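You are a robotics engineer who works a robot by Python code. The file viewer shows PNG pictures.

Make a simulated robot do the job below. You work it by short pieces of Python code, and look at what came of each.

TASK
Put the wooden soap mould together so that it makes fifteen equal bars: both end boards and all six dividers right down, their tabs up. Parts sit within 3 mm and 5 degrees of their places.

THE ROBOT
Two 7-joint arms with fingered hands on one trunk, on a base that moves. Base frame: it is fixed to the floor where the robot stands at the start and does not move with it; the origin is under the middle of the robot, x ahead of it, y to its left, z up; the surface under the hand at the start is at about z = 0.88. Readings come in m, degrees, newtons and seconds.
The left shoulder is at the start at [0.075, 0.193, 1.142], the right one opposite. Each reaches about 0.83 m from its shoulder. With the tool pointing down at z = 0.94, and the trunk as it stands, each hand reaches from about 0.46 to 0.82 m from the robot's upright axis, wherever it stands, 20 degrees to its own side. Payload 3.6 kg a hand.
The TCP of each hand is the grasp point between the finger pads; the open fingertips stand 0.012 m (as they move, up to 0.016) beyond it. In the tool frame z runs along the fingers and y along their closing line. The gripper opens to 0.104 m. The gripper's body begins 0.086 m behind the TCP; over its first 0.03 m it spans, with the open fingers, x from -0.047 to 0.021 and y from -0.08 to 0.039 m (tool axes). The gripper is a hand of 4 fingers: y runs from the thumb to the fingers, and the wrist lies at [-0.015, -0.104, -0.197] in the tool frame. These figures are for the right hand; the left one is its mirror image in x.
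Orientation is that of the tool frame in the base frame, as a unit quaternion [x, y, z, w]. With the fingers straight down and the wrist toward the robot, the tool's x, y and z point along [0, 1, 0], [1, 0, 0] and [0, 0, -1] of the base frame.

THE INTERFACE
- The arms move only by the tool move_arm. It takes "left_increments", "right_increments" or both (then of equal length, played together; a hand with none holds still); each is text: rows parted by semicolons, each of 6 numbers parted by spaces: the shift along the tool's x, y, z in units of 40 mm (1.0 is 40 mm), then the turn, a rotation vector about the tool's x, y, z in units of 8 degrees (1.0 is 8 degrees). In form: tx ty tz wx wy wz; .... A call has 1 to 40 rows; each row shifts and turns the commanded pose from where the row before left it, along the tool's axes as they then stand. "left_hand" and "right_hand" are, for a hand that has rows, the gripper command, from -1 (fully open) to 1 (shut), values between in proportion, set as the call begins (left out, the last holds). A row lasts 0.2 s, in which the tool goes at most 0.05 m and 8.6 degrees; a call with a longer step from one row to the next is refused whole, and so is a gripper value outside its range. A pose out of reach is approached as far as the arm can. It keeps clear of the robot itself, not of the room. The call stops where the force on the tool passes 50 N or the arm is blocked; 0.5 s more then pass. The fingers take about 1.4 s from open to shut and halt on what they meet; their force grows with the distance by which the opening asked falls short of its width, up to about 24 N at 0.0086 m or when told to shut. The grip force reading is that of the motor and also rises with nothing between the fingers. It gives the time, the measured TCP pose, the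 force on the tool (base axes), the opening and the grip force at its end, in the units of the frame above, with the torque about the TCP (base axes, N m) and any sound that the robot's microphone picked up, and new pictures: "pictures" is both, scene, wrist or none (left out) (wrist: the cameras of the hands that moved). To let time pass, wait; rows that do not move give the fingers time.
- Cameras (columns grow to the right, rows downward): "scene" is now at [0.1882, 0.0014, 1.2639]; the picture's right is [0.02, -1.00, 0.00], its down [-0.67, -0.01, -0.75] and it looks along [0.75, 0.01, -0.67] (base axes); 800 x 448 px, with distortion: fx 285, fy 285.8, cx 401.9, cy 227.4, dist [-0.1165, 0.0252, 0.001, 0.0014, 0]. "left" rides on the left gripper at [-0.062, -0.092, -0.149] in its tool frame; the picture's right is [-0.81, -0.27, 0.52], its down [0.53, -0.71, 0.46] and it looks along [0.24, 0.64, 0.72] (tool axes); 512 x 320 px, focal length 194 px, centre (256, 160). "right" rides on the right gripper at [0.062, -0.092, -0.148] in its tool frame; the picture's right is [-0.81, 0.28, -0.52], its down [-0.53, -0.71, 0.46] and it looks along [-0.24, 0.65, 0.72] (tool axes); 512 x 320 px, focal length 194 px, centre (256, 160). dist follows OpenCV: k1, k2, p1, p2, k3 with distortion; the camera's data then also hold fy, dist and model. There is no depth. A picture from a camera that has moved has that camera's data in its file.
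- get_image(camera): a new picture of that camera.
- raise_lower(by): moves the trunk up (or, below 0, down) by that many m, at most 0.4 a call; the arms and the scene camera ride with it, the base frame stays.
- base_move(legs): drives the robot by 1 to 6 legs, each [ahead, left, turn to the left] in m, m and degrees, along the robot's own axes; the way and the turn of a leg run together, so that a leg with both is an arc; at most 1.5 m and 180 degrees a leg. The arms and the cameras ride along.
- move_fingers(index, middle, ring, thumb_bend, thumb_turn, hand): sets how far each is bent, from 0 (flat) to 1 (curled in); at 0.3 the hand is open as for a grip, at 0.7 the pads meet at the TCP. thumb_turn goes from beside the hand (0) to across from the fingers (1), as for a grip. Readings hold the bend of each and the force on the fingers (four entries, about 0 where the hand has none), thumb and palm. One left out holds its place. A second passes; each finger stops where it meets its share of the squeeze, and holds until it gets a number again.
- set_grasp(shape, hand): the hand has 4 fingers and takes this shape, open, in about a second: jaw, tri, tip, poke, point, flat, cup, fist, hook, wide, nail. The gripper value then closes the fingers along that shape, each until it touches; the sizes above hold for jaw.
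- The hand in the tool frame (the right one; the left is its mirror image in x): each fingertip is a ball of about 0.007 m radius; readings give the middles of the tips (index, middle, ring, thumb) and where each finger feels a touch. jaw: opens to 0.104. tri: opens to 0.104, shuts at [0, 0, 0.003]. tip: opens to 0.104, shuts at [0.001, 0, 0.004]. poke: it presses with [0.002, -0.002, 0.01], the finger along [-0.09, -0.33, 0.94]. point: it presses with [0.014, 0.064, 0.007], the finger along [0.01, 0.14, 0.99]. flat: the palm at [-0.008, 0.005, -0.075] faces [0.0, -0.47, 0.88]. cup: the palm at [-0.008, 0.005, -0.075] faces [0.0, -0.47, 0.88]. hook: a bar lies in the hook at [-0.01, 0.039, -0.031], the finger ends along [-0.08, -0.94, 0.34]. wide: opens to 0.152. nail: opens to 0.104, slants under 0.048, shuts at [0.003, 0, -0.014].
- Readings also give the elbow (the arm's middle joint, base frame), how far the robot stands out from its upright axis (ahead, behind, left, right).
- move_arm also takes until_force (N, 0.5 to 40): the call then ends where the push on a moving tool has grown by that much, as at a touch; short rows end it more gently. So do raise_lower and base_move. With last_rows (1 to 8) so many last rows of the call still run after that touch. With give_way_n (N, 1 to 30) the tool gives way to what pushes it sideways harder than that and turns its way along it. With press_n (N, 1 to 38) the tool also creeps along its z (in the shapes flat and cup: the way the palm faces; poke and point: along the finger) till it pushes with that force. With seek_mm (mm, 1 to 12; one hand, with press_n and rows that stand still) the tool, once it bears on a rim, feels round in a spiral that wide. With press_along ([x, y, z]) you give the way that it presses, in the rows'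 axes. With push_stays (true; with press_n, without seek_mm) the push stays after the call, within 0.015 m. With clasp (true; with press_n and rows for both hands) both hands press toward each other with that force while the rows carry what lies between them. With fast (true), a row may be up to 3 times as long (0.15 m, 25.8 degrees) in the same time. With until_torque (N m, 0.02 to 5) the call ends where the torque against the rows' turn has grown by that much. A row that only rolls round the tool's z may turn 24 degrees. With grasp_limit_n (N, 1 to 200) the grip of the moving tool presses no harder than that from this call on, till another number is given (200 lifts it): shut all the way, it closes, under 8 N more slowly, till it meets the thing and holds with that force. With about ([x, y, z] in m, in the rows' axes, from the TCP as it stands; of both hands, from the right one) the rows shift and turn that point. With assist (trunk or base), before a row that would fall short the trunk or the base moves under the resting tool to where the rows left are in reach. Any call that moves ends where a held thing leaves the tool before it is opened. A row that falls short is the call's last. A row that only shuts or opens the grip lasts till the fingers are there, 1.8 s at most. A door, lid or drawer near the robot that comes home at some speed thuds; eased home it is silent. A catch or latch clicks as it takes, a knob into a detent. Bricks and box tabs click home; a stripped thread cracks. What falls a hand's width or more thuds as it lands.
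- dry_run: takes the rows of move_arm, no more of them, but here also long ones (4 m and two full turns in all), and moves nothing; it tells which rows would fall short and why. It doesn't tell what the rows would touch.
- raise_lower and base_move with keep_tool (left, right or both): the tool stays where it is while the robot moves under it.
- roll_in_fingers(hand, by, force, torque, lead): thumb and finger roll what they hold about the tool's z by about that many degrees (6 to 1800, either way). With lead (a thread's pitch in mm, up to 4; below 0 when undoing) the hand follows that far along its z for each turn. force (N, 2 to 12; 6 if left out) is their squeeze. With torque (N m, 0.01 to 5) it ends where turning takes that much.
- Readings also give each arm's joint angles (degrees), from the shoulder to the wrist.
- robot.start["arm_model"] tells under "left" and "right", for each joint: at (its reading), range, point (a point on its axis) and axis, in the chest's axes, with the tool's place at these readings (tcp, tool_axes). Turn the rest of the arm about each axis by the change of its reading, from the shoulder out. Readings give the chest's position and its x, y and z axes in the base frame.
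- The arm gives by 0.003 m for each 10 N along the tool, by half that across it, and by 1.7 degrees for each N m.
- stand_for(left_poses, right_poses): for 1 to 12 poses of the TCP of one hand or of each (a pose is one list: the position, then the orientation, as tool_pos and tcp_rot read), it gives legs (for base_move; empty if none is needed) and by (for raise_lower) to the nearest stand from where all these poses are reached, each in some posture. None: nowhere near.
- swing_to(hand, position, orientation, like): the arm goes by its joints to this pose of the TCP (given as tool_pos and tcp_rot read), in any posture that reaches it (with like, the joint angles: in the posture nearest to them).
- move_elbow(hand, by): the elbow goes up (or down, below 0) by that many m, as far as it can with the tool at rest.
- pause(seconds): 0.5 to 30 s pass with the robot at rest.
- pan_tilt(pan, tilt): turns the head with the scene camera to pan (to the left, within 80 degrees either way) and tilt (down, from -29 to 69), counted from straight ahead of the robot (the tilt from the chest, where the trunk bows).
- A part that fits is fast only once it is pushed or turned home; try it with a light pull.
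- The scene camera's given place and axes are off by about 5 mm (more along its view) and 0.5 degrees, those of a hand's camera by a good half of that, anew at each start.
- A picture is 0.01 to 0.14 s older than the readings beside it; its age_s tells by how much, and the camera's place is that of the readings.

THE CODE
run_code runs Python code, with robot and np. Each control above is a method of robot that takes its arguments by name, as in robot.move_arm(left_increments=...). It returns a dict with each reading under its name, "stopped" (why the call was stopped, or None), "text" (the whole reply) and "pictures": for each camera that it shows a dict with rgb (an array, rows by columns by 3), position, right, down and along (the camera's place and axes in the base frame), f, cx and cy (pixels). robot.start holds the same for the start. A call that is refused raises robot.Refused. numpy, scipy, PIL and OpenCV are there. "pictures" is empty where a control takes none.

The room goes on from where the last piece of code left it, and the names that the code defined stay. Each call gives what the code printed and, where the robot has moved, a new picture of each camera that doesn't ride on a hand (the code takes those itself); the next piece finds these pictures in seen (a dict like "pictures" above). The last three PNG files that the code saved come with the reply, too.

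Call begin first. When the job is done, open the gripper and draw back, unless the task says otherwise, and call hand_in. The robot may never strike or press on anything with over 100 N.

Request:
begin()

```text
The code runs in /workdir/runs/start0.
clock: 0.0
left_tool_pos: [0.4946, 0.134, 1.1521]
left_tcp_rot: [0.707, 0.707, 0.0, 0.0]
left_force: [-0.3, 0.0, 0.2]
left_moment: [-0.01, 0.03, 0.0]
left_width: 0.1038
left_gripper_force: 0.1
left_shape: jaw
left_bend: [0.3, 0.3, 0.3, 0.3, 0.97]
left_finger forces: [0.0, 0.0, 0.1, 0.0, 0.1, 0.0]
left_fingertips: [[-0.0055, 0.0581, 0.0024], [0.0113, 0.0594, 0.0042], [0.0277, 0.0604, 0.0002], [-0.0001, -0.0583, 0.002]]
left_joint angles: [121.2, 37.8, -48.8, 113.1, 69.2, -115.2, 60.4]
left_elbow: [0.3341, 0.366, 1.1662]
right_tool_pos: [0.4352, -0.2112, 1.2128]
right_tcp_rot: [0.707, 0.708, 0.0, 0.0]
right_force: [0.1, -0.3, 0.7]
right_moment: [0.0, 0.04, -0.02]
right_width: 0.1033
right_gripper_force: 0.0
right_shape: jaw
right_bend: [0.3, 0.3, 0.3, 0.3, 0.97]
right_finger forces: [0.1, 0.1, 0.1, 0.0, 0.1, 0.0]
right_fingertips: [[0.0057, 0.0576, 0.0027], [-0.0106, 0.0591, 0.0038], [-0.0279, 0.059, -0.0003], [-0.0002, -0.0582, 0.0024]]
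right_joint angles: [28.1, 133.8, 35.5, 114.9, -63.5, 66.6, -133.2]
right_elbow: [0.1078, -0.4048, 1.3691]
trunk travel left (down, up): [-0.375, 0.161]
robot x, y, heading: [-0.003, 0.0, -0.3]
stands out: [0.571, 0.266, 0.442, 0.484]
chest position: [0.0585, -0.0003, 1.151]
chest axes: [[0.8653, 0.0, -0.5013], [0.0, 1.0, 0.0], [0.5013, 0.0, 0.8653]]
head pan, tilt: [0.9, 41.8]
at 0 s; pictures: scene
```

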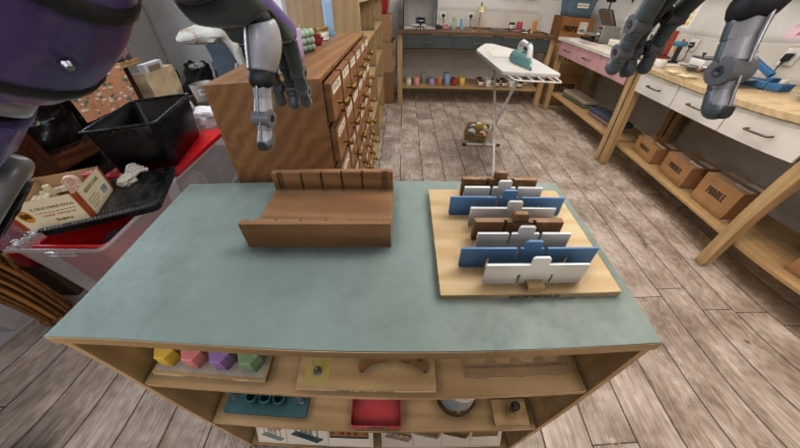

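```python
import cv2, json
from PIL import Image
s=robot.start
print(s.keys())
print(s['pictures'].keys())
p=s['pictures']['scene']
print({k:v for k,v in p.items() if k!='rgb'})
print(s['arm_model'])
im=p['rgb']
def crop(im,x0,y0,x1,y1,k,name):
    c=cv2.resize(im[y0:y1,x0:x1],None,fx=k,fy=k,interpolation=cv2.INTER_CUBIC)
    Image.fromarray(c).save(name)
crop(im,420,160,640,310,5,'a.png')
crop(im,220,150,420,270,5,'b.png')
```

```text
dict_keys(['stopped', 'text', 'clock', 'left_tool_pos', 'left_tcp_rot', 'left_force', 'left_moment', 'left_width', 'left_gripper_force', 'left_shape', 'left_bend', 'left_finger forces', 'left_fingertips', 'left_joint angles', 'left_elbow', 'right_tool_pos', 'right_tcp_rot', 'right_force', 'right_moment', 'right_width', 'right_gripper_force', 'right_shape', 'right_bend', 'right_finger forces', 'right_fingertips', 'right_joint angles', 'right_elbow', 'trunk travel left (down, up)', 'robot x, y, heading', 'stands out', 'chest position', 'chest axes', 'head pan, tilt', 'pictures', 'arm_model'])
dict_keys(['scene', 'right', 'left'])
{'position': array([0.1882, 0.0014, 1.2639]), 'right': array([ 0.016 , -0.9999,  0.    ]), 'down': array([-0.6661, -0.0106, -0.7458]), 'along': array([ 0.7457,  0.0119, -0.6661]), 'f': 285.0, 'cx': 401.9, 'cy': 227.4, 'fy': 285.8, 'dist': array([-0.1165,  0.0252,  0.001 ,  0.0014,  0.    ]), 'model': 'radial', 'age_s': 0.115}
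{'left': {'at': [121.25, 37.76, -48.75, 113.07, 69.18, -115.17, 60.43], 'range': [[-66.0, 170.0], [-23.0, 147.0], [-147.0, 147.0], [2.0, 144.0], [-164.0, 164.0], [-115.0, 115.0], [-172.0, 172.0]], 'point': [[0.02, 0.1246, 0.0], [0.02, 0.1926, 0.0], [0.0833, 0.2499, 0.0384], [0.2324, 0.3663, 0.1513], [0.2311, 0.3034, 0.2248], [0.1885, 0.1494, 0.3379], [0.2391, 0.1493, 0.3164]], 'axis': [[0.0, -1.0, 0.0], [-0.5187, 0.0, 0.8549], [-0.6759, -0.6124, -0.4101], [0.7352, -0.5212, -0.4334], [0.2174, 0.7869, -0.5776], [-0.3388, -0.4941, -0.8007], [-0.9209, 0.0, 0.3897]], 'slides': [False, False, False, False, False, False, False], 'tcp': [0.3777, 0.1343, 0.2195], 'tool_axes': [[-0.0002, 1.0, -0.0006], [0.8655, 0.0005, 0.501], [0.501, -0.0004, -0.8655]]}, 'right': {'at': [28.05, 133.84, 35.54, 114.94, -63.53, 66.62, -133.22], 'range': [[-66.0, 170.0], [-23.0, 147.0], [-147.0, 147.0], [2.0, 144.0], [-164.0, 164.0], [-115.0, 115.0], [-172.0, 172.0]], 'point': [[0.02, -0.1246, 0.0], [0.02, -0.1926, 0.0], [-0.0105, -0.2601, 0.0572], [-0.0664, -0.4059, 0.2127], [-0.0124, -0.3584, 0.2772], [0.107, -0.2273, 0.3604], [0.1576, -0.2273, 0.339]], 'axis': [[0.0, -1.0, 0.0], [-0.8825, 0.0, -0.4702], [-0.3257, -0.7213, 0.6113], [-0.789, 0.5636, 0.2446], [0.6097, 0.6692, 0.4247], [-0.2839, 0.6847, -0.6713], [0.9212, 0.0005, -0.3891]], 'slides': [False, False, False, False, False, False, False], 'tcp': [0.2962, -0.2122, 0.2421], 'tool_axes': [[-0.0005, 1.0, 0.0], [0.8651, 0.0005, 0.5015], [0.5015, 0.0003, -0.8651]]}}
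at 0 s; pictures: a.png, b.png
```

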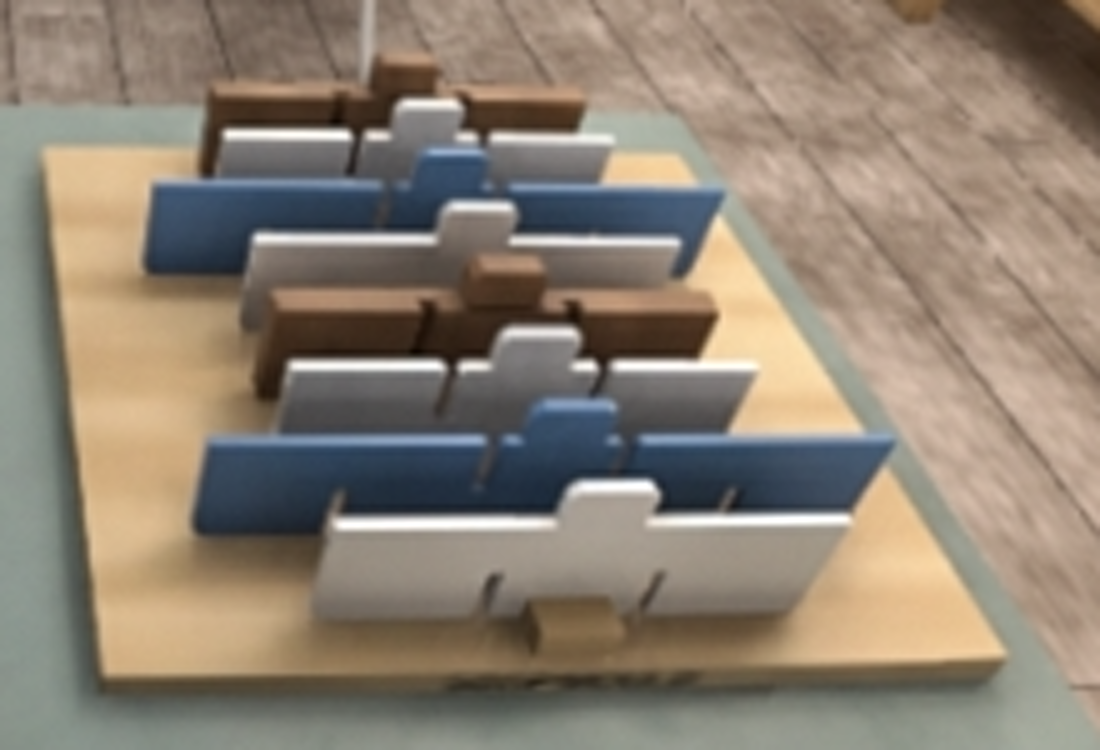

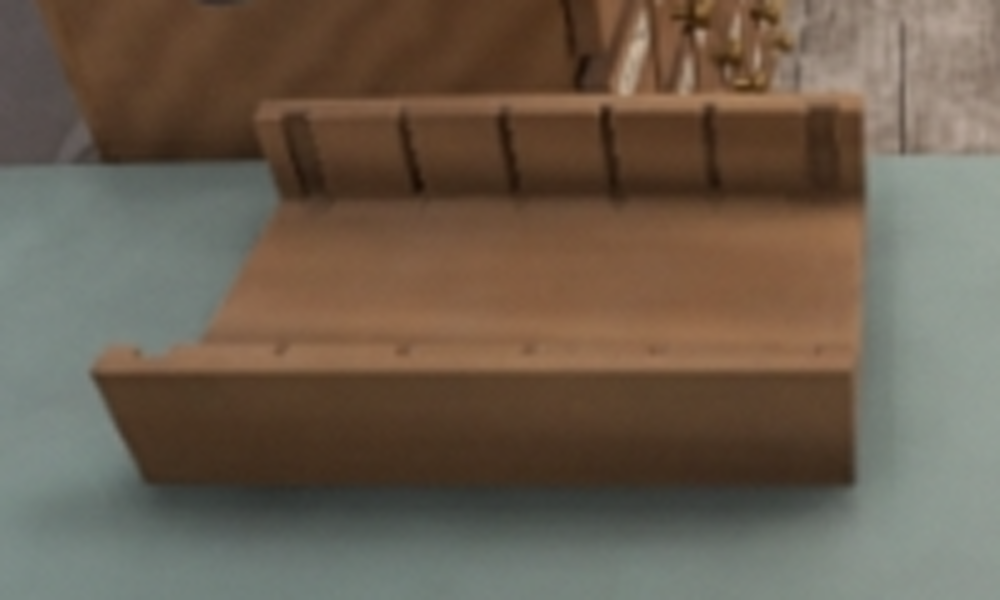

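```python
from scipy.spatial.transform import Rotation as Rot
def camK(p):
    return np.array([[p['f'],0,p['cx']],[0,p.get('fy',p['f']),p['cy']],[0,0,1.]]), np.array(p.get('dist',np.zeros(5)),float)
def camR(p):
    M=np.array([p['right'],p['down'],p['along']],float).T
    U,_,Vt=np.linalg.svd(M); return U@Vt
def ray(p,u,v):
    K,D=camK(p)
    x=cv2.undistortPointsIter(np.array([[[u,v]]],float),K,D,None,None,(3,100,1e-9))[0,0]
    d=camR(p)@np.array([x[0],x[1],1.]); return d/np.linalg.norm(d)
def onz(p,u,v,z):
    d=ray(p,u,v); o=np.array(p['position']); return o+d*(z-o[2])/d[2]
def onplane(p,u,v,ax,val):
    d=ray(p,u,v); o=np.array(p['position']); return o+d*(val-o[ax])/d[ax]
def proj(p,P):
    K,D=camK(p); P=np.atleast_2d(np.array(P,float))
    c=(P-np.array(p['position']))@camR(p)
    return cv2.projectPoints(c,np.zeros(3),np.zeros(3),K,D)[0][:,0]
def tri(obs):
    A=np.zeros((3,3));b=np.zeros(3)
    for p,u,v in obs:
        d=ray(p,u,v);M=np.eye(3)-np.outer(d,d);A+=M;b+=M@np.array(p['position'])
    X=np.linalg.solve(A,b)
    return X,[np.round(proj(p,X)[0]-[u,v],1) for p,u,v in obs]
np.set_printoptions(precision=4,suppress=True,linewidth=160)
p0=s['pictures']['scene']
for n,(u,v) in dict(mould_fl=(249.5,246.5),mould_fr=(390.5,246.5),rack_fl=(440.5,298),rack_fr=(620.5,294),tbl_fl=(47,337),tbl_fr=(660,343),tbl_bl=(190,184),tbl_br=(555,183)).items():
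    print(n,onz(p0,u,v,0.88))
for c in ['left','right']:
    q=s['pictures'][c]; print({k:v for k,v in q.items() if k!='rgb'})
    crop(q['rgb'],0,0,512,320,2,c+'.png')
```

```text
mould_fl [0.5578 0.3042 0.88  ]
mould_fr [0.5638 0.0289 0.88  ]
rack_fl [ 0.4505 -0.0559  0.88  ]
rack_fr [ 0.4551 -0.3652  0.88  ]
tbl_fl [0.3532 0.5623 0.88  ]
tbl_fr [ 0.3659 -0.3814  0.88  ]
tbl_bl [0.7825 0.5753 0.88  ]
tbl_br [ 0.7945 -0.3801  0.88  ]
{'position': array([0.4019, 0.0733, 1.3013]), 'right': array([-0.2759, -0.8114, -0.5154]), 'down': array([-0.714 ,  0.5319, -0.4553]), 'along': array([ 0.6436,  0.2424, -0.726 ]), 'f': 193.9, 'cx': 256.0, 'cy': 160.0, 'age_s': 0.117}
{'position': array([ 0.3425, -0.151 ,  1.3606]), 'right': array([ 0.2749, -0.8105,  0.5173]), 'down': array([-0.713 , -0.5328, -0.4558]), 'along': array([ 0.645 , -0.2436, -0.7243]), 'f': 193.9, 'cx': 256.0, 'cy': 160.0, 'age_s': 0.132}
at 0 s; pictures: left.png, right.png
```

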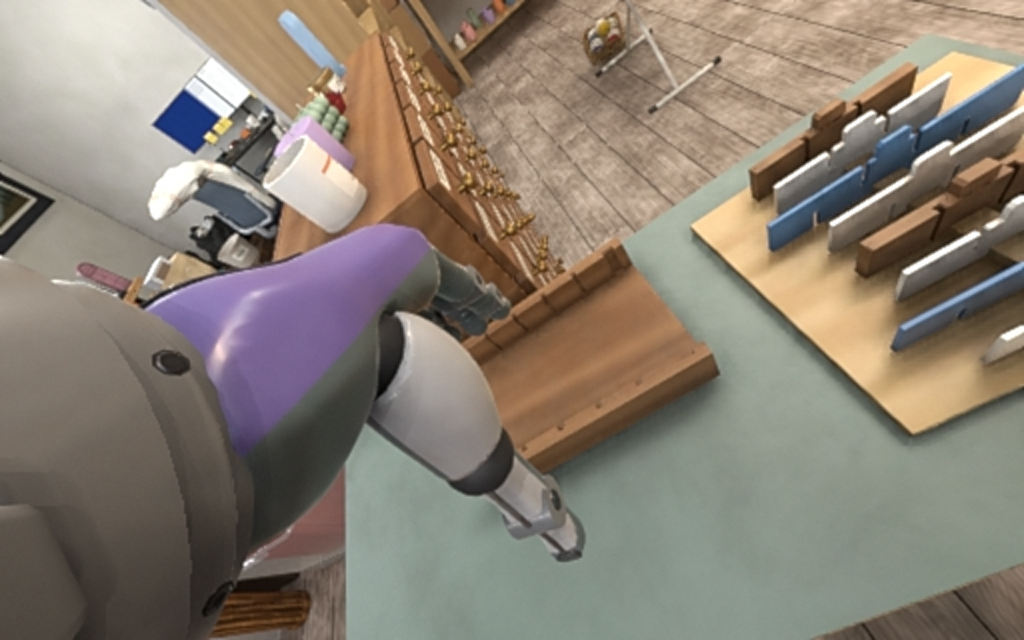

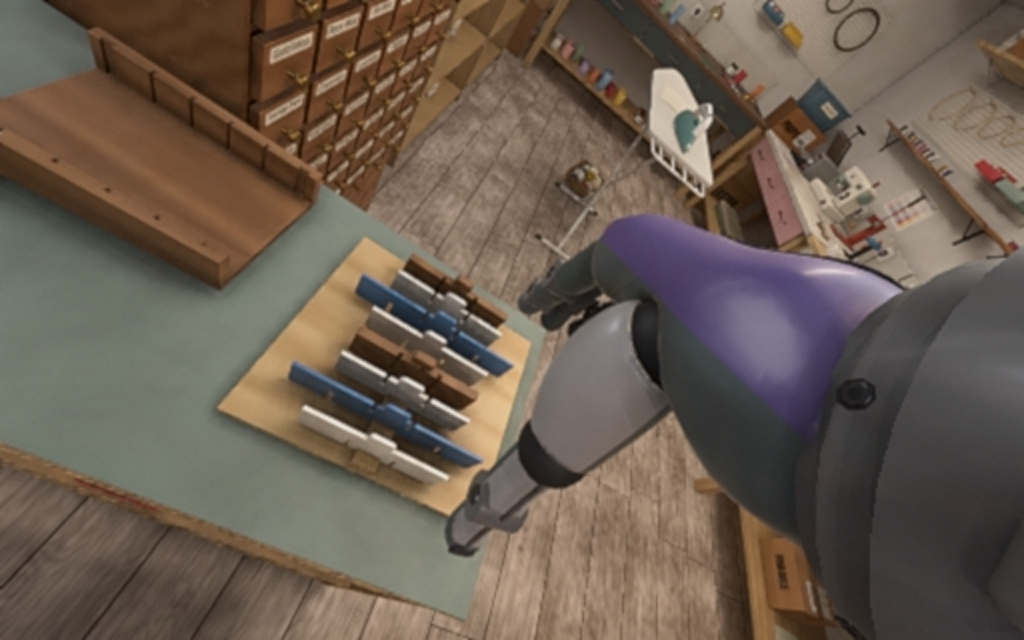

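```python
import time, pickle
S={'r':s}
SHOTS=[]
def upd(r):
    if 'right_tool_pos' in r: S['r']=r
    return r
def pose(h,r=None):
    r=r or S['r']; return np.array(r[h+'_tool_pos'],float),Rot.from_quat(r[h+'_tcp_rot'])
R0=Rot.from_matrix(np.array([[0,1,0],[1,0,0],[0,0,-1.]]).T)
def down(yaw,pitch=0,roll=0):
    # yaw about base z; pitch about tool x ; roll about tool y
    return Rot.from_euler('z',yaw,degrees=True)*R0*Rot.from_euler('x',pitch,degrees=True)*Rot.from_euler('y',roll,degrees=True)
def rows_between(p,R,wps,step=0.03,ang=6.0):
    rows=[]
    for (p1,R1) in wps:
        p1=np.array(p1,float); rv=(R.inv()*R1).as_rotvec()
        n=max(1,int(np.ceil(max(np.linalg.norm(p1-p)/step,np.degrees(np.linalg.norm(rv))/ang))))
        dp=(p1-p)/n; dR=Rot.from_rotvec(rv/n)
        for i in range(n):
            rows.append(np.r_[R.inv().apply(dp)/0.04,np.degrees(rv/n)/8]); R=R*dR
        p=p1
    return rows
def txt(rows): return '; '.join(' '.join('%.5f'%v for v in r) for r in rows)
def dry(h,wps):
    p,R=pose(h); r=robot.dry_run(**{h+'_increments':txt(rows_between(p,R,wps,0.048,8.4))}); return r['text']
print(dry('right',[([0.6,-0.2,1.1],down(0))]))
print(dry('right',[([0.72,-0.2,1.1],down(0)),([0.72,-0.2,0.955],down(0))]))
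print(dry('right',[([0.6,-0.0,1.1],down(90)),([0.65,0.05,0.955],down(90))]))
def P7(p,R): return list(map(float,p))+list(map(float,R.as_quat()))
for poses in ([P7([0.65,0.05,0.95],down(90)),P7([0.65,0.28,0.95],down(90))],[P7([0.65,0.05,0.95],down(90)),P7([0.65,0.28,0.95],down(90)),P7([0.48,-0.2,0.95],down(0)),P7([0.73,-0.2,0.95],down(0))],[P7([0.65,0.05,0.95],down(-90))]):
    print(robot.stand_for(right_poses=poses)['text'])
print(robot.stand_for(left_poses=[P7([0.65,0.05,0.95],down(-90))])['text'])
print(robot.stand_for(left_poses=[P7([0.65,0.05,0.95],down(-90)),P7([0.6,-0.2,0.95],down(0))])['text'])
```

```text
every row is in reach
right fingertips at the last pose, as now bent (base frame): [[0.659, -0.195, 1.097], [0.66, -0.212, 1.096], [0.66, -0.229, 1.1], [0.542, -0.201, 1.098]]
right hand would fall short: row 7 (row 7: joint 2 at its end (1 is at the shoulder); short by 0.031 m and 0.0 degrees; another posture of the arm reaches the last pose; with assist the robot looks for a place from which the rows are in reach)
right fingertips at the last pose, as now bent (base frame): [[0.779, -0.195, 0.952], [0.78, -0.212, 0.951], [0.78, -0.229, 0.955], [0.662, -0.201, 0.953]]
right hand would fall short: row 7, 8, 9, 10, 11, 12, 13, 14, 15 (row 7: joint 7 at its end (1 is at the shoulder); short by 0.023 m and 7.0 degrees; the last pose is in reach with the trunk moved by -0.05 m; with assist the robot looks for a place from which the rows are in reach)
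right fingertips at the last pose, as now bent (base frame): [[0.645, 0.107, 0.952], [0.662, 0.108, 0.951], [0.679, 0.108, 0.955], [0.651, -0.01, 0.953]]
legs: [[0.075, 0.225, 0.0], [0.0, 0.0, 15.0]]
by: 0.0
legs: [[0.075, 0.15, 0.0], [0.0, 0.0, 30.0]]
by: 0.0
legs: [[0.075, 0.15, 0.0], [0.0, 0.0, 15.0]]
by: 0.0
legs: [[0.075, 0.0, 0.0], [0.0, 0.0, -15.0]]
by: 0.0
legs: [[0.075, 0.0, 0.0], [0.0, 0.0, -15.0]]
by: 0.0
at 0 s; pictures: scene
```

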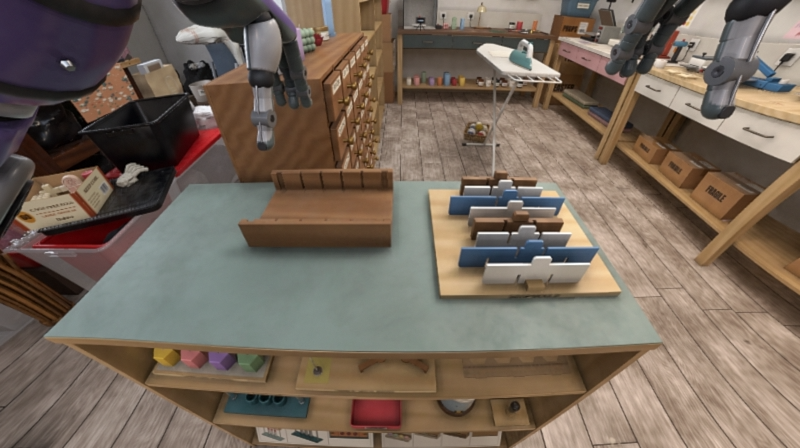

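```python
AM=s['arm_model']
def fk_chest(h,q):
    m=AM[h]; Rm=np.eye(3); t=np.zeros(3); pts=[];axs=[]
    for i in range(7):
        a=np.array(m['axis'][i]); a=a/np.linalg.norm(a); c=np.array(m['point'][i])
        pts.append(Rm@c+t); axs.append(Rm@a)
        Ri=Rot.from_rotvec(a*np.radians(q[i]-m['at'][i])).as_matrix()
        t=Rm@(c-Ri@c)+t; Rm=Rm@Ri
    T=np.array(m['tool_axes']).T; U,_,Vt=np.linalg.svd(T); T=U@Vt
    return Rm@np.array(m['tcp'])+t, Rm@T, np.array(pts), np.array(axs)
def chest(r=None):
    r=r or S['r']; return np.array(r['chest position']),np.array(r['chest axes']).T
def fk(h,q,ch=None):
    c,Rc=ch or chest(); p,Rm,pts,axs=fk_chest(h,q); return c+Rc@p,Rc@Rm,pts@Rc.T+c,axs@Rc.T
print(fk('right',s['right_joint angles'])[:2])
def ik(h,p,R,q0,ch=None,iters=80,center=0.3):
    rg=np.array(AM[h]['range']); q=np.array(q0,float); Rm=R.as_matrix(); mid=rg.mean(1); half=(rg[:,1]-rg[:,0])/2
    for it in range(iters):
        pp,RR,pts,axs=fk(h,q,ch)
        e=np.r_[p-pp,0.3*Rot.from_matrix(Rm@RR.T).as_rotvec()]
        J=np.vstack([np.cross(axs,pp-pts).T,0.3*axs.T])
        Jp=J.T@np.linalg.inv(J@J.T+1e-4*np.eye(6))
        dq=Jp@e
        if it<iters-10: dq+=(np.eye(7)-Jp@J)@(-center*((q-mid)/half)**5)
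        n=np.abs(dq).max()
        if n>0.3: dq*=0.3/n
        q=np.clip(q+np.degrees(dq),rg[:,0],rg[:,1])
    return q,np.linalg.norm(e),np.min(np.minimum(q-rg[:,0],rg[:,1]-q))
def mv(h,wps,step=0.03,ang=6.0,**kw):
    p,R=pose(h); rows=rows_between(p,R,wps,step,ang)
    while rows:
        r=upd(robot.move_arm(**{h+'_increments':txt(rows[:40])},**kw)); rows=rows[40:]
        if r['stopped']: print('STOPPED',r['stopped']); break
    return r
def st(h='right',r=None):
    r=r or S['r']; p,R=pose(h,r)
    e=(R*R0.inv()).as_euler('zyx',degrees=True)
    print(h,'t',r['clock'],'p',p,'ypr',np.round(e,2),'F',r[h+'_force'],'M',r[h+'_moment'],'w',r[h+'_width'],'q',r[h+'_joint angles'])
def shot(c,name=None,k=2):
    r=robot.get_image(camera=c); p=dict(r['pictures'][c]); p['cam']=c
    rr=r if 'right_tool_pos' in r else S['r']
    if c!='scene': p['tp'],p['tR']=pose(c,rr)
    p['base']=rr['robot x, y, heading']; p['head']=rr['head pan, tilt']; p['chest']=chest(rr)
    SHOTS.append(p); p['id']=len(SHOTS)-1
    if name: crop(p['rgb'],0,0,2000,2000,k,name)
    return p
r=mv('right',[([0.50,-0.24,1.03],down(0))]); print(r['text'])
p=shot('right','a.png',3); print(p['id'],p['position'])
print(robot.get_image(camera='right').keys())
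```

```text
(array([ 0.4363, -0.2127,  1.2123]), array([[ 0.0006,  1.    ,  0.0009],
       [ 1.    , -0.0006,  0.0021],
       [ 0.0021,  0.0009, -1.    ]]))
clock: 1.9
left_tool_pos: [0.4947, 0.134, 1.1521]
left_tcp_rot: [0.707, 0.707, 0.0, 0.0]
left_force: [-0.3, -0.6, -0.2]
left_moment: [0.02, -0.01, 0.03]
left_width: 0.1038
left_gripper_force: 0.0
left_shape: jaw
left_bend: [0.3, 0.3, 0.3, 0.3, 0.97]
left_finger forces: [0.1, 0.0, 0.1, 0.0, 0.0, 0.1]
left_fingertips: [[-0.0055, 0.0581, 0.0024], [0.0113, 0.0594, 0.0042], [0.0277, 0.0604, 0.0002], [-0.0001, -0.0583, 0.002]]
left_joint angles: [121.3, 37.8, -48.8, 113.1, 69.2, -115.2, 60.4]
left_elbow: [0.3341, 0.366, 1.1662]
right_tool_pos: [0.4995, -0.241, 1.0294]
right_tcp_rot: [0.707, 0.708, 0.0, -0.001]
right_force: [0.4, -0.3, -0.6]
right_moment: [-0.03, -0.02, 0.05]
right_width: 0.1035
right_gripper_force: 0.1
right_shape: jaw
right_bend: [0.3, 0.3, 0.3, 0.3, 0.97]
right_finger forces: [0.0, 0.0, 0.0, 0.0, 0.0, 0.0]
right_fingertips: [[0.0057, 0.0576, 0.0027], [-0.0106, 0.0591, 0.0038], [-0.0279, 0.059, -0.0003], [-0.0002, -0.0582, 0.0024]]
right_joint angles: [8.0, 131.3, 22.1, 123.1, -95.8, 43.1, -115.4]
right_elbow: [0.18, -0.4183, 1.33]
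right joints allow a turn about the tool's z of: [110.0, -30.0]
trunk travel left (down, up): [-0.375, 0.161]
robot x, y, heading: [-0.003, 0.0, -0.3]
stands out: [0.577, 0.266, 0.442, 0.498]
chest position: [0.0586, -0.0003, 1.151]
chest axes: [[0.8653, 0.0, -0.5013], [0.0, 1.0, 0.0], [0.5013, 0.0, 0.8653]]
head pan, tilt: [0.9, 41.8]
0 [ 0.408  -0.1804  1.1772]
dict_keys(['stopped', 'text', 'taken', 'pictures'])
at 2 s; pictures: scene, a.png
```

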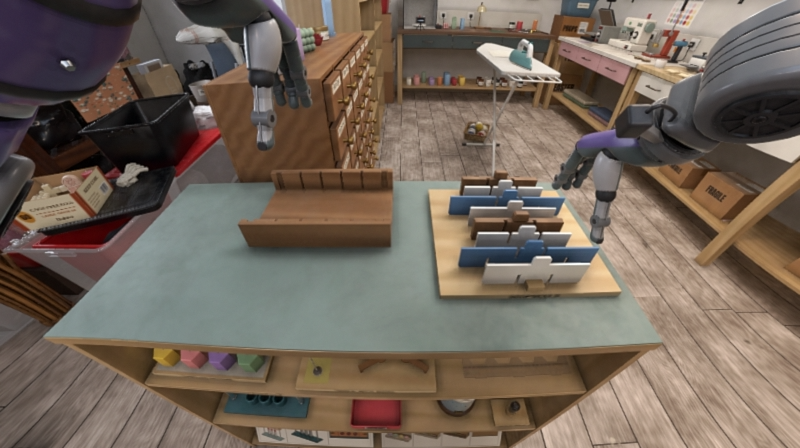

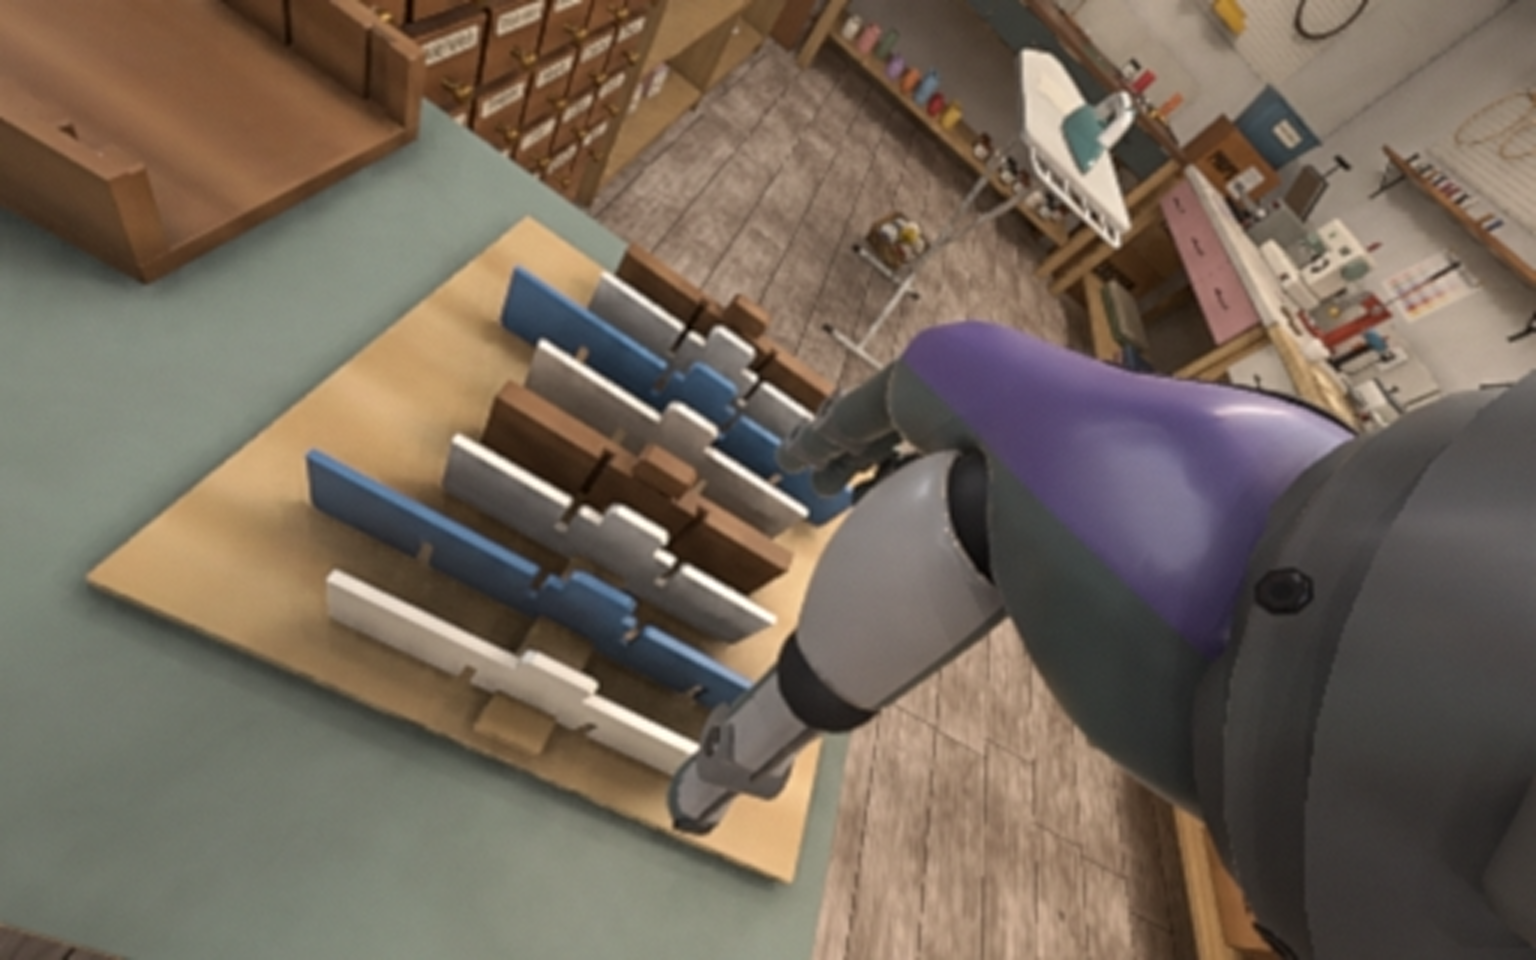

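```python
def safe(h,wps,**kw):
    t=dry(h,wps)
    if 'every row is in reach' not in t: print('NOT moved:',t.split('\n')[0]); return None
    return mv(h,wps,**kw)
for i,(P,R) in enumerate([([0.60,-0.28,1.02],down(0)),([0.62,-0.26,1.02],down(-45)),([0.62,-0.22,1.03],down(-90))]):
    if safe('right',[(P,R)]): st(); print(shot('right','abc'[i]+'.png',3)['id'])
```

```text
right t 3.2 p [ 0.6004 -0.2791  1.0207] ypr [0.16 0.16 0.16] F [0.6, 0.4, 0.7] M [0.03, -0.02, -0.01] w 0.1035 q [-8.9, 136.0, 28.6, 97.2, -82.6, 38.1, -136.3]
1
right t 5.3 p [ 0.6217 -0.2617  1.0195] ypr [-45.7   -0.19  -0.17] F [-0.3, 0.7, -0.2] M [0.02, -0.01, -0.02] w 0.1035 q [-27.8, 142.5, 54.8, 89.5, -102.3, 77.9, -84.8]
2
NOT moved: right hand would fall short: row 4, 5, 6 (row 4: joint 2 at its end (1 is at the shoulder); short by 0.007 m and 7.0 degrees; another posture of the arm reaches the last pose; with assist the robot looks for a place from which the rows are in reach)
at 5 s; pictures: scene, a.png, b.png
```

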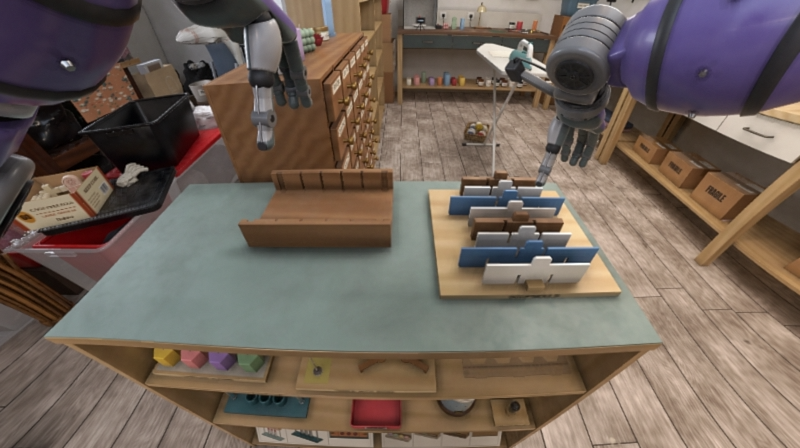

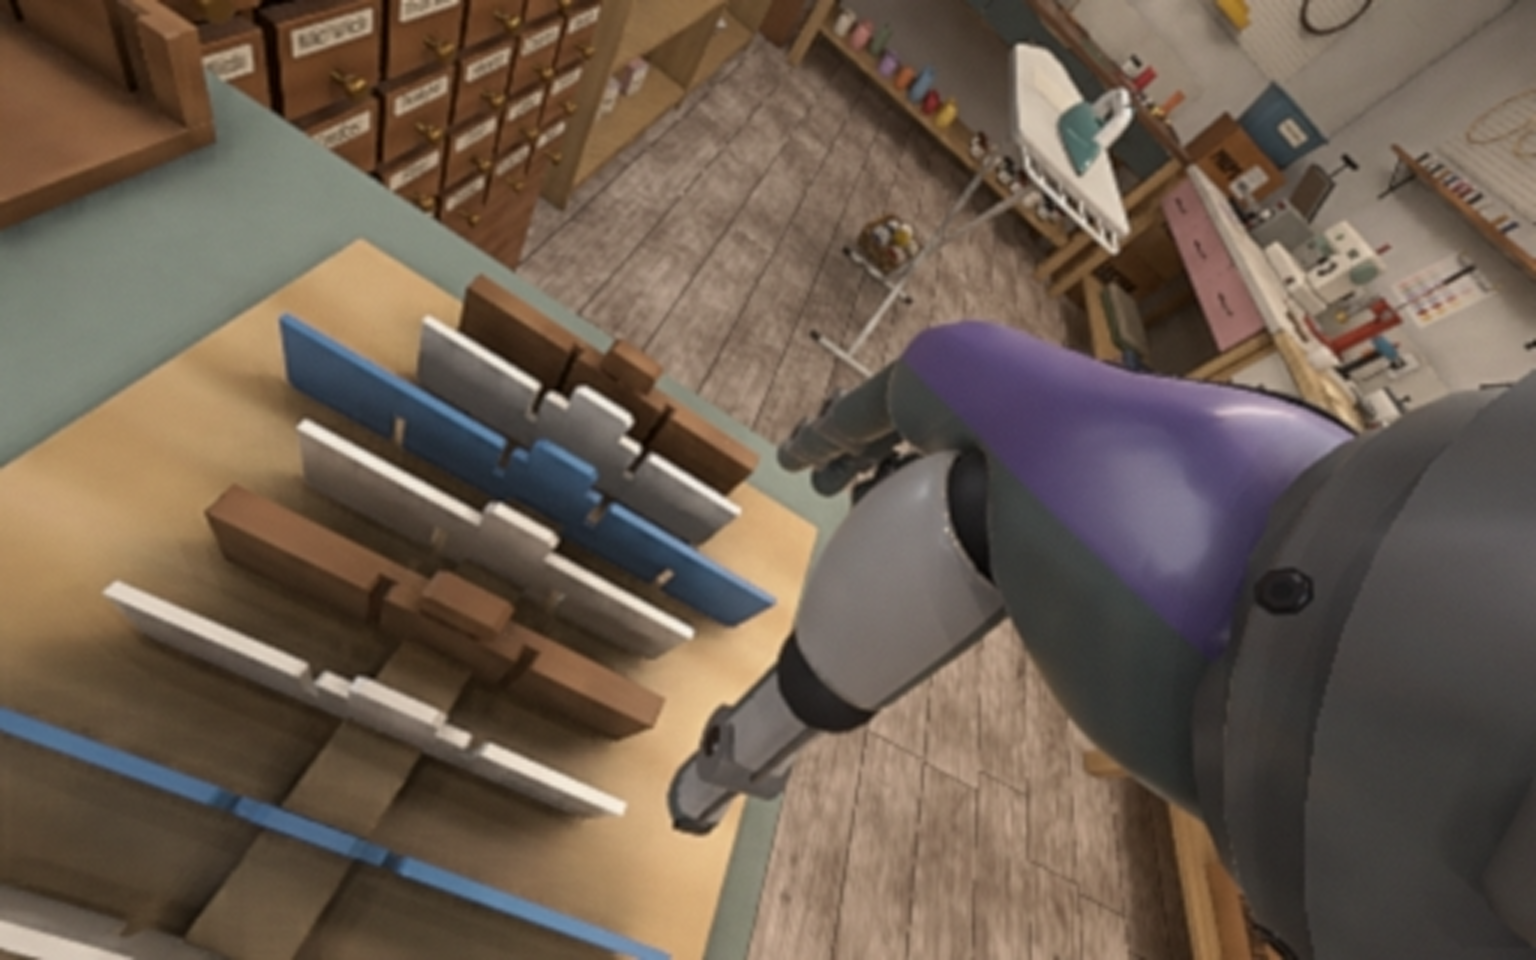

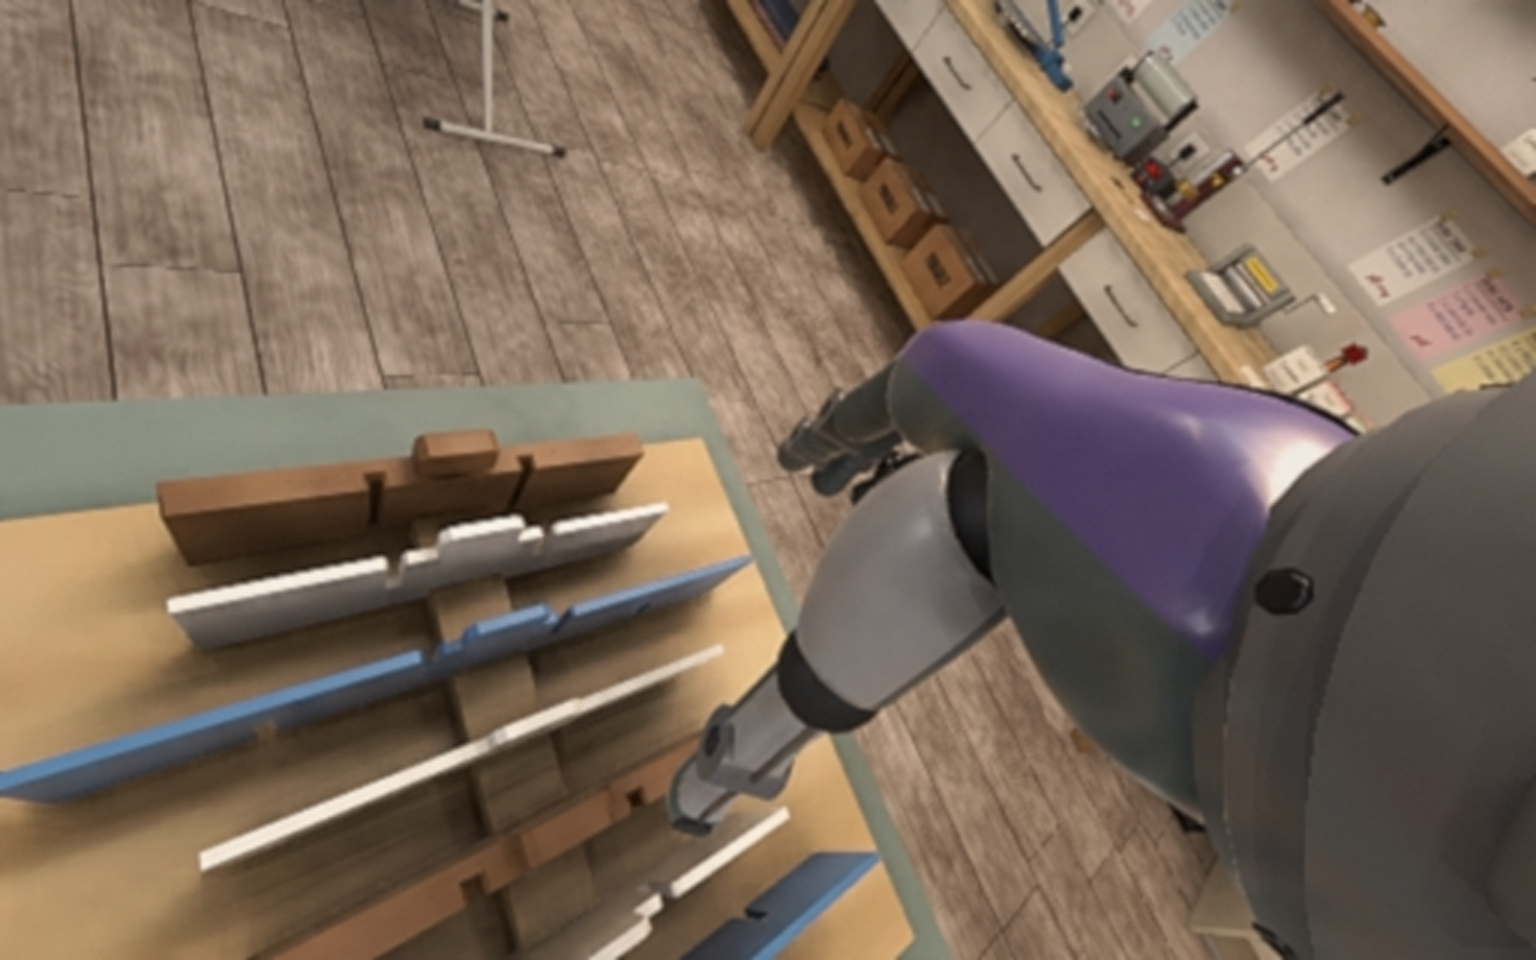

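```python
c0,Rc0=chest(); b0=np.array(S['r']['robot x, y, heading'])
def chest_at(x,y,hd,dz=0):
    Rz=Rot.from_euler('z',hd,degrees=True).as_matrix()
    return np.array([x,y,dz])+Rz@np.array([0.0615,0,1.151]),Rz@Rc0
rng=np.random.default_rng(0)
def sols(h,p,R,ch,n=8):
    rg=np.array(AM[h]['range']); out=[]
    for i in range(n):
        q,e,m=ik(h,np.array(p,float),R,rng.uniform(rg[:,0]*0.8,rg[:,1]*0.8),ch,iters=50)
        if e<1e-3 and not any(np.abs(q-o[0]).max()<25 for o in out): out.append((q,m))
    return sorted(out,key=lambda o:-o[1])
tests={'rackN':([0.48,-0.2,0.95],0),'rackF':([0.73,-0.2,0.95],0),'R+90':([0.65,0.05,0.95],90),'L+90':([0.65,0.28,0.95],90),'R-90':([0.65,0.05,0.95],-90),'mid0':([0.65,0.165,0.95],0)}
t0=time.time()
for b in [(0.07,0.15,30),(0.07,0.2,15),(0.07,0.15,0)]:
    print(b)
    for k,(P,yw) in tests.items():
        for q,m in sols('right',P,down(yw),chest_at(*b))[:3]:
            print('  ',k,np.round(q),round(m),'elbow',np.round(fk('right',q,chest_at(*b))[2][3],2))
print(time.time()-t0)
```

```text
(0.07, 0.15, 30)
   rackN [ 142.   25.   89.  137.  -71.  -95. -134.] 7 elbow [0.53 0.01 1.24]
   rackN [-30.  28.  91. 137.  75. -83.  10.] 7 elbow [ 0.12 -0.24  1.01]
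   rackN [ -41.   27.   91.  137. -103.   73. -167.] 5 elbow [ 0.1  -0.25  1.06]
   rackF [ 54. 115. -50.  92. 100. -31.  22.] 32 elbow [ 0.36 -0.24  1.25]
   rackF [140.  19. 103.  92. 110.  67.  89.] 30 elbow [0.53 0.05 1.23]
   rackF [  85.  108.  -65.   92.  -94.   45. -157.] 15 elbow [ 0.34 -0.27  1.19]
   R+90 [-15.  94.  43.  98. -57.  65. 124.] 46 elbow [ 0.43 -0.22  1.16]
   R+90 [108.  87. -76.  98. -61.  68. 126.] 46 elbow [ 0.43 -0.22  1.14]
   R+90 [-13.  95.  41.  98. 123. -64. -56.] 41 elbow [ 0.43 -0.22  1.16]
   L+90 [-40. 128.  63.  93. 121. -45. -33.] 19 elbow [ 0.53 -0.07  1.2 ]
   L+90 [ 91.  46. -45.  93. -95.  79. 156.] 16 elbow [ 0.52 -0.06  1.05]
   L+90 [-23. 139.  33.  93. -27.  33. 127.] 8 elbow [ 0.51 -0.04  1.27]
   R-90 [  84.  -21.   39.  102.  -92. -107.   49.] 2 elbow [0.41 0.23 0.98]
   mid0 [ 120.   66.  -88.  123. -126.   89.  -93.] 21 elbow [ 0.5  -0.14  1.14]
   mid0 [-18. 124.  40. 123.  62. -69. 100.] 21 elbow [ 0.49 -0.12  1.25]
   mid0 [113.  66. -80. 123.  52. -92.  86.] 21 elbow [ 0.5  -0.14  1.13]
(0.07, 0.2, 15)
   rackN [143.  10.  98. 130. 110.  88.  52.] 14 elbow [0.49 0.03 1.26]
   rackN [ 90. 133. -77. 130.  86. -34.  22.] 14 elbow [ 0.1  -0.25  1.24]
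   rackN [ 138.    9.   96.  130.  -68.  -93. -126.] 14 elbow [0.5  0.03 1.23]
   rackF [ -8. 102.  28.  80.  92. -45.  15.] 45 elbow [ 0.34 -0.24  1.19]
   rackF [ 60.  60.   5.  80.  52. -82.   2.] 33 elbow [ 0.36 -0.2   1.02]
   rackF [ -7. 141. -26.  80.  27.  19. 124.] 6 elbow [ 0.41 -0.12  1.31]
   R+90 [119.  67. -87.  86. -59.  71. 120.] 44 elbow [ 0.41 -0.19  1.14]
   R+90 [ 92.  62. -48.  86. 106. -84. -55.] 31 elbow [ 0.41 -0.18  1.08]
   R+90 [-38. 115.  60.  86. 134. -63. -67.] 28 elbow [ 0.41 -0.19  1.19]
   L+90 [ 96.  30. -48.  82.  84. -83. -33.] 32 elbow [ 0.49 -0.03  1.04]
   L+90 [119.  38. -87.  82. -71.  61. 145.] 27 elbow [ 0.5  -0.06  1.14]
   L+90 [-49. 144.  74.  82. 124. -51. -41.] 3 elbow [ 0.49 -0.05  1.18]
   R-90 [ 140.   41. -117.   93.  -93.  108.  -29.] 7 elbow [ 0.48 -0.08  1.21]
   R-90 [-30. 145.  46.  93. -83.  97. -29.] 2 elbow [ 0.47 -0.06  1.26]
   R-90 [  81.  -23.   25.   93.  -84. -112.   53.] 0 elbow [0.4  0.2  0.98]
   mid0 [103.  49. -67. 116.  47. -94.  73.] 21 elbow [ 0.46 -0.12  1.08]
   mid0 [-31. 134.  55. 116.  63. -66.  92.] 13 elbow [ 0.46 -0.11  1.24]
   mid0 [  66.   -6.    0.  116.  -17. -115.    5.] 0 elbow [0.39 0.12 0.91]
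(0.07, 0.15, 0)
   rackN [  79.  103.  -52.  135. -111.   53. -135.] 9 elbow [ 0.12 -0.35  1.19]
   rackN [  7.  70.  36. 135.  64. -79.  32.] 9 elbow [ 0.13 -0.34  1.05]
   rackF [107.  55. -68.  77.  67. -64.  21.] 51 elbow [ 0.35 -0.28  1.11]
   rackF [ 93.  49. -42.  77.  55. -75.  15.] 40 elbow [ 0.35 -0.26  1.06]
   rackF [-35. 129.  49.  77.  95. -40.  26.] 18 elbow [ 0.35 -0.27  1.21]
   R+90 [121.  36. -91.  73. -58.  69. 121.] 46 elbow [ 0.42 -0.2   1.15]
   R+90 [102.  31. -55.  73.  97. -86. -53.] 29 elbow [ 0.42 -0.18  1.07]
   L+90 [114.   2. -76.  54. -79.  69. 138.] 25 elbow [ 0.46 -0.03  1.12]
   L+90 [107.  -0. -61.  54.  86. -77. -42.] 23 elbow [ 0.46 -0.02  1.09]
   R-90 [ 136.    8. -117.   70.  -87.  105.  -35.] 10 elbow [ 0.45 -0.06  1.22]
   mid0 [114.  20. -81.  97.  49. -88.  75.] 27 elbow [ 0.45 -0.12  1.11]
   mid0 [  72.  -18.  -19.   97.  164.  107. -164.] 0 elbow [0.36 0.06 0.94]
9.001242876052856
at 5 s; pictures: none, as the robot has not moved
```

```python
r=safe('right',[([0.55,-0.26,1.12],down(-20)),([0.45,-0.26,1.2],down(0))]); st()
r=upd(robot.pan_tilt(pan=55,tilt=65)); crop(r['pictures']['scene']['rgb'],0,0,800,448,1.5,'a.png')
r=upd(robot.pan_tilt(pan=0,tilt=69)); crop(r['pictures']['scene']['rgb'],0,0,800,448,1.5,'b.png')
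print({k:v for k,v in r['pictures']['scene'].items() if k!='rgb'})
```

```text
right t 7.7 p [ 0.4477 -0.261   1.1989] ypr [ 0.32 -0.08  0.08] F [0.2, 0.2, -0.1] M [0.0, -0.01, -0.01] w 0.1035 q [2.0, 115.4, 67.6, 113.0, -80.2, 86.0, -134.2]
{'position': array([0.1589, 0.0001, 1.2292]), 'right': array([ 0.0008, -1.    ,  0.    ]), 'down': array([-0.9324, -0.0007, -0.3614]), 'along': array([ 0.3614,  0.0003, -0.9324]), 'f': 285.0, 'cx': 401.9, 'cy': 227.4, 'fy': 285.8, 'dist': array([-0.1165,  0.0252,  0.001 ,  0.0014,  0.    ]), 'model': 'radial', 'age_s': 0.132}
at 11 s; pictures: scene, a.png, b.png
```

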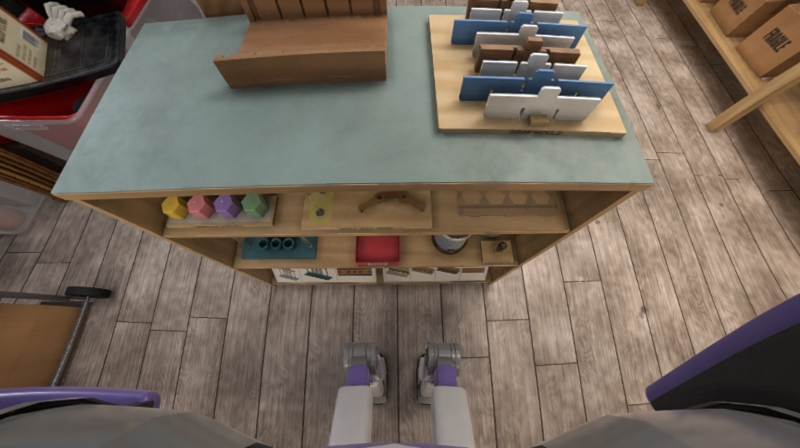

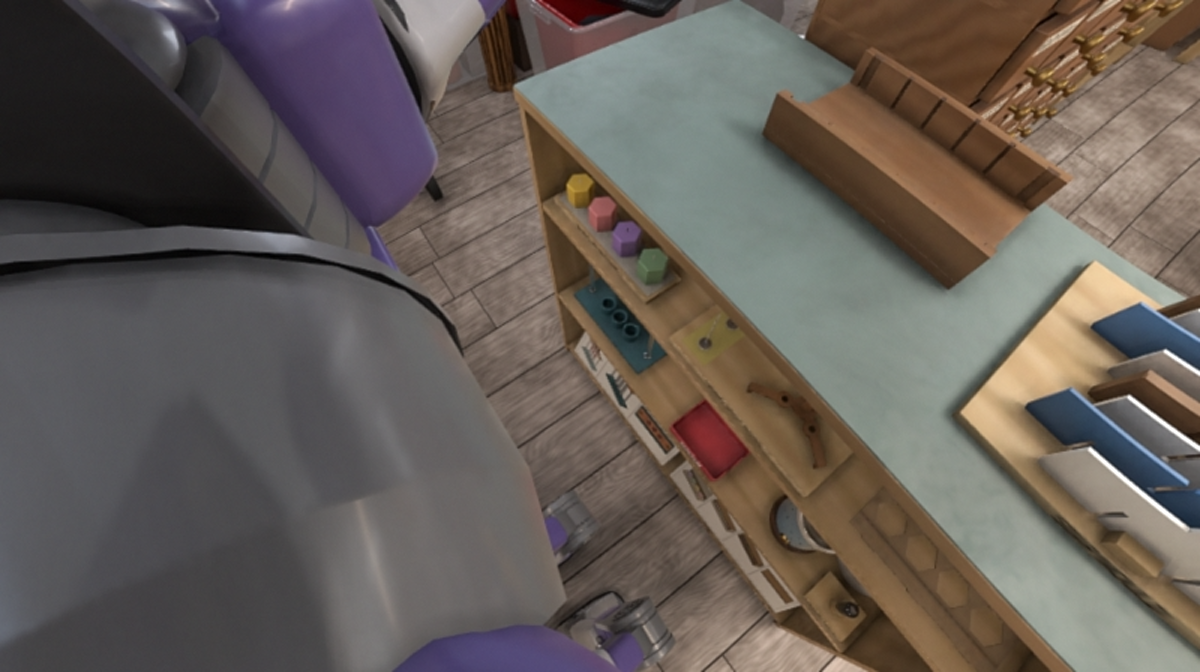

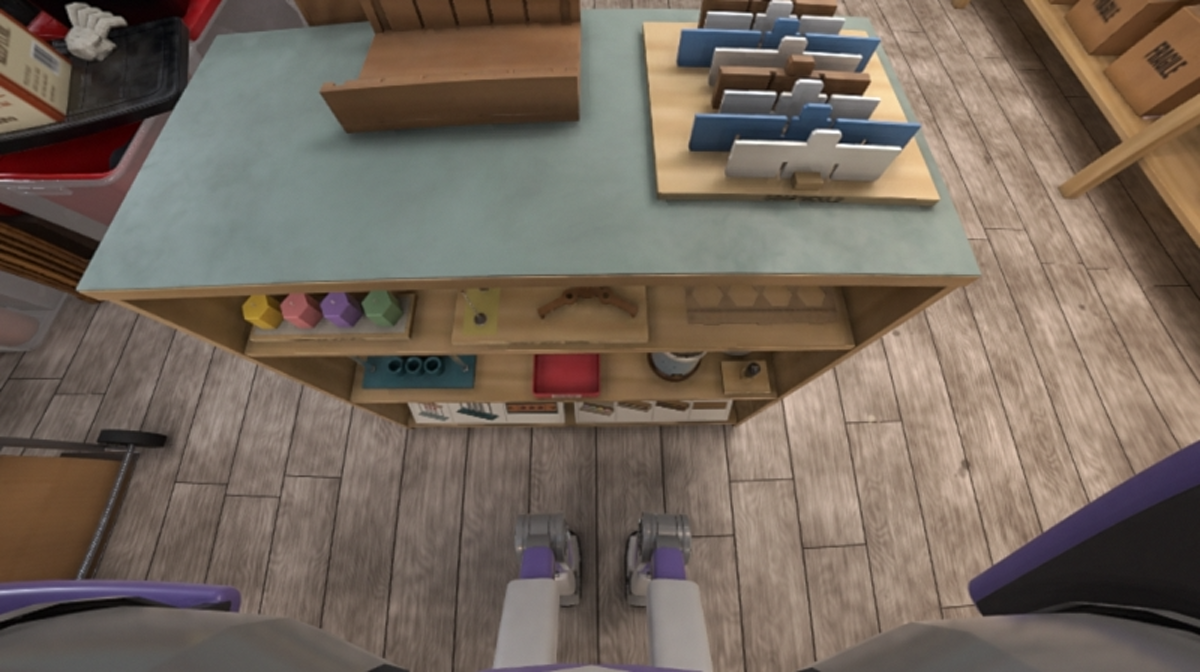

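```python
r=upd(robot.pan_tilt(pan=0,tilt=42))
shot('scene')
r=upd(robot.base_move(legs=[[0.08,0.15,0]])); print(r['text'])
shot('scene'); p=shot('left','a.png',3)
```

```text
clock: 14.6
left_tool_pos: [0.5747, 0.2836, 1.1518]
left_tcp_rot: [0.707, 0.707, 0.0, 0.0]
left_force: [-0.3, -0.2, -0.1]
left_moment: [0.04, 0.04, 0.02]
left_width: 0.1038
left_gripper_force: 0.1
left_shape: jaw
left_bend: [0.3, 0.3, 0.3, 0.3, 0.97]
left_finger forces: [0.0, 0.0, 0.0, 0.0, 0.0, 0.0]
left_fingertips: [[-0.0055, 0.0581, 0.0024], [0.0113, 0.0594, 0.0042], [0.0277, 0.0604, 0.0002], [-0.0001, -0.0583, 0.002]]
left_joint angles: [121.3, 37.8, -48.7, 113.1, 69.2, -115.2, 60.4]
left_elbow: [0.4145, 0.5172, 1.1654]
right_tool_pos: [0.5295, -0.1109, 1.1994]
right_tcp_rot: [0.705, 0.709, 0.0, 0.0]
right_force: [1.0, 0.4, 0.4]
right_moment: [-0.02, 0.03, -0.06]
right_width: 0.1035
right_gripper_force: 0.1
right_shape: jaw
right_bend: [0.3, 0.3, 0.3, 0.3, 0.97]
right_finger forces: [0.1, 0.0, 0.1, 0.0, 0.1, 0.0]
right_fingertips: [[0.0057, 0.0576, 0.0027], [-0.0106, 0.0591, 0.0038], [-0.0279, 0.059, -0.0003], [-0.0002, -0.0582, 0.0024]]
right_joint angles: [1.9, 115.4, 67.5, 112.9, -80.3, 86.0, -134.3]
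right_elbow: [0.2395, -0.3124, 1.2765]
trunk travel left (down, up): [-0.375, 0.161]
robot x, y, heading: [0.0812, 0.1507, 0.1]
stands out: [0.571, 0.266, 0.442, 0.535]
chest position: [0.1386, 0.1492, 1.1524]
chest axes: [[0.8651, -0.0012, -0.5016], [0.0013, 1.0, -0.0002], [0.5016, -0.0005, 0.8651]]
head pan, tilt: [0.0, 42.1]
at 15 s; pictures: scene, a.png
```

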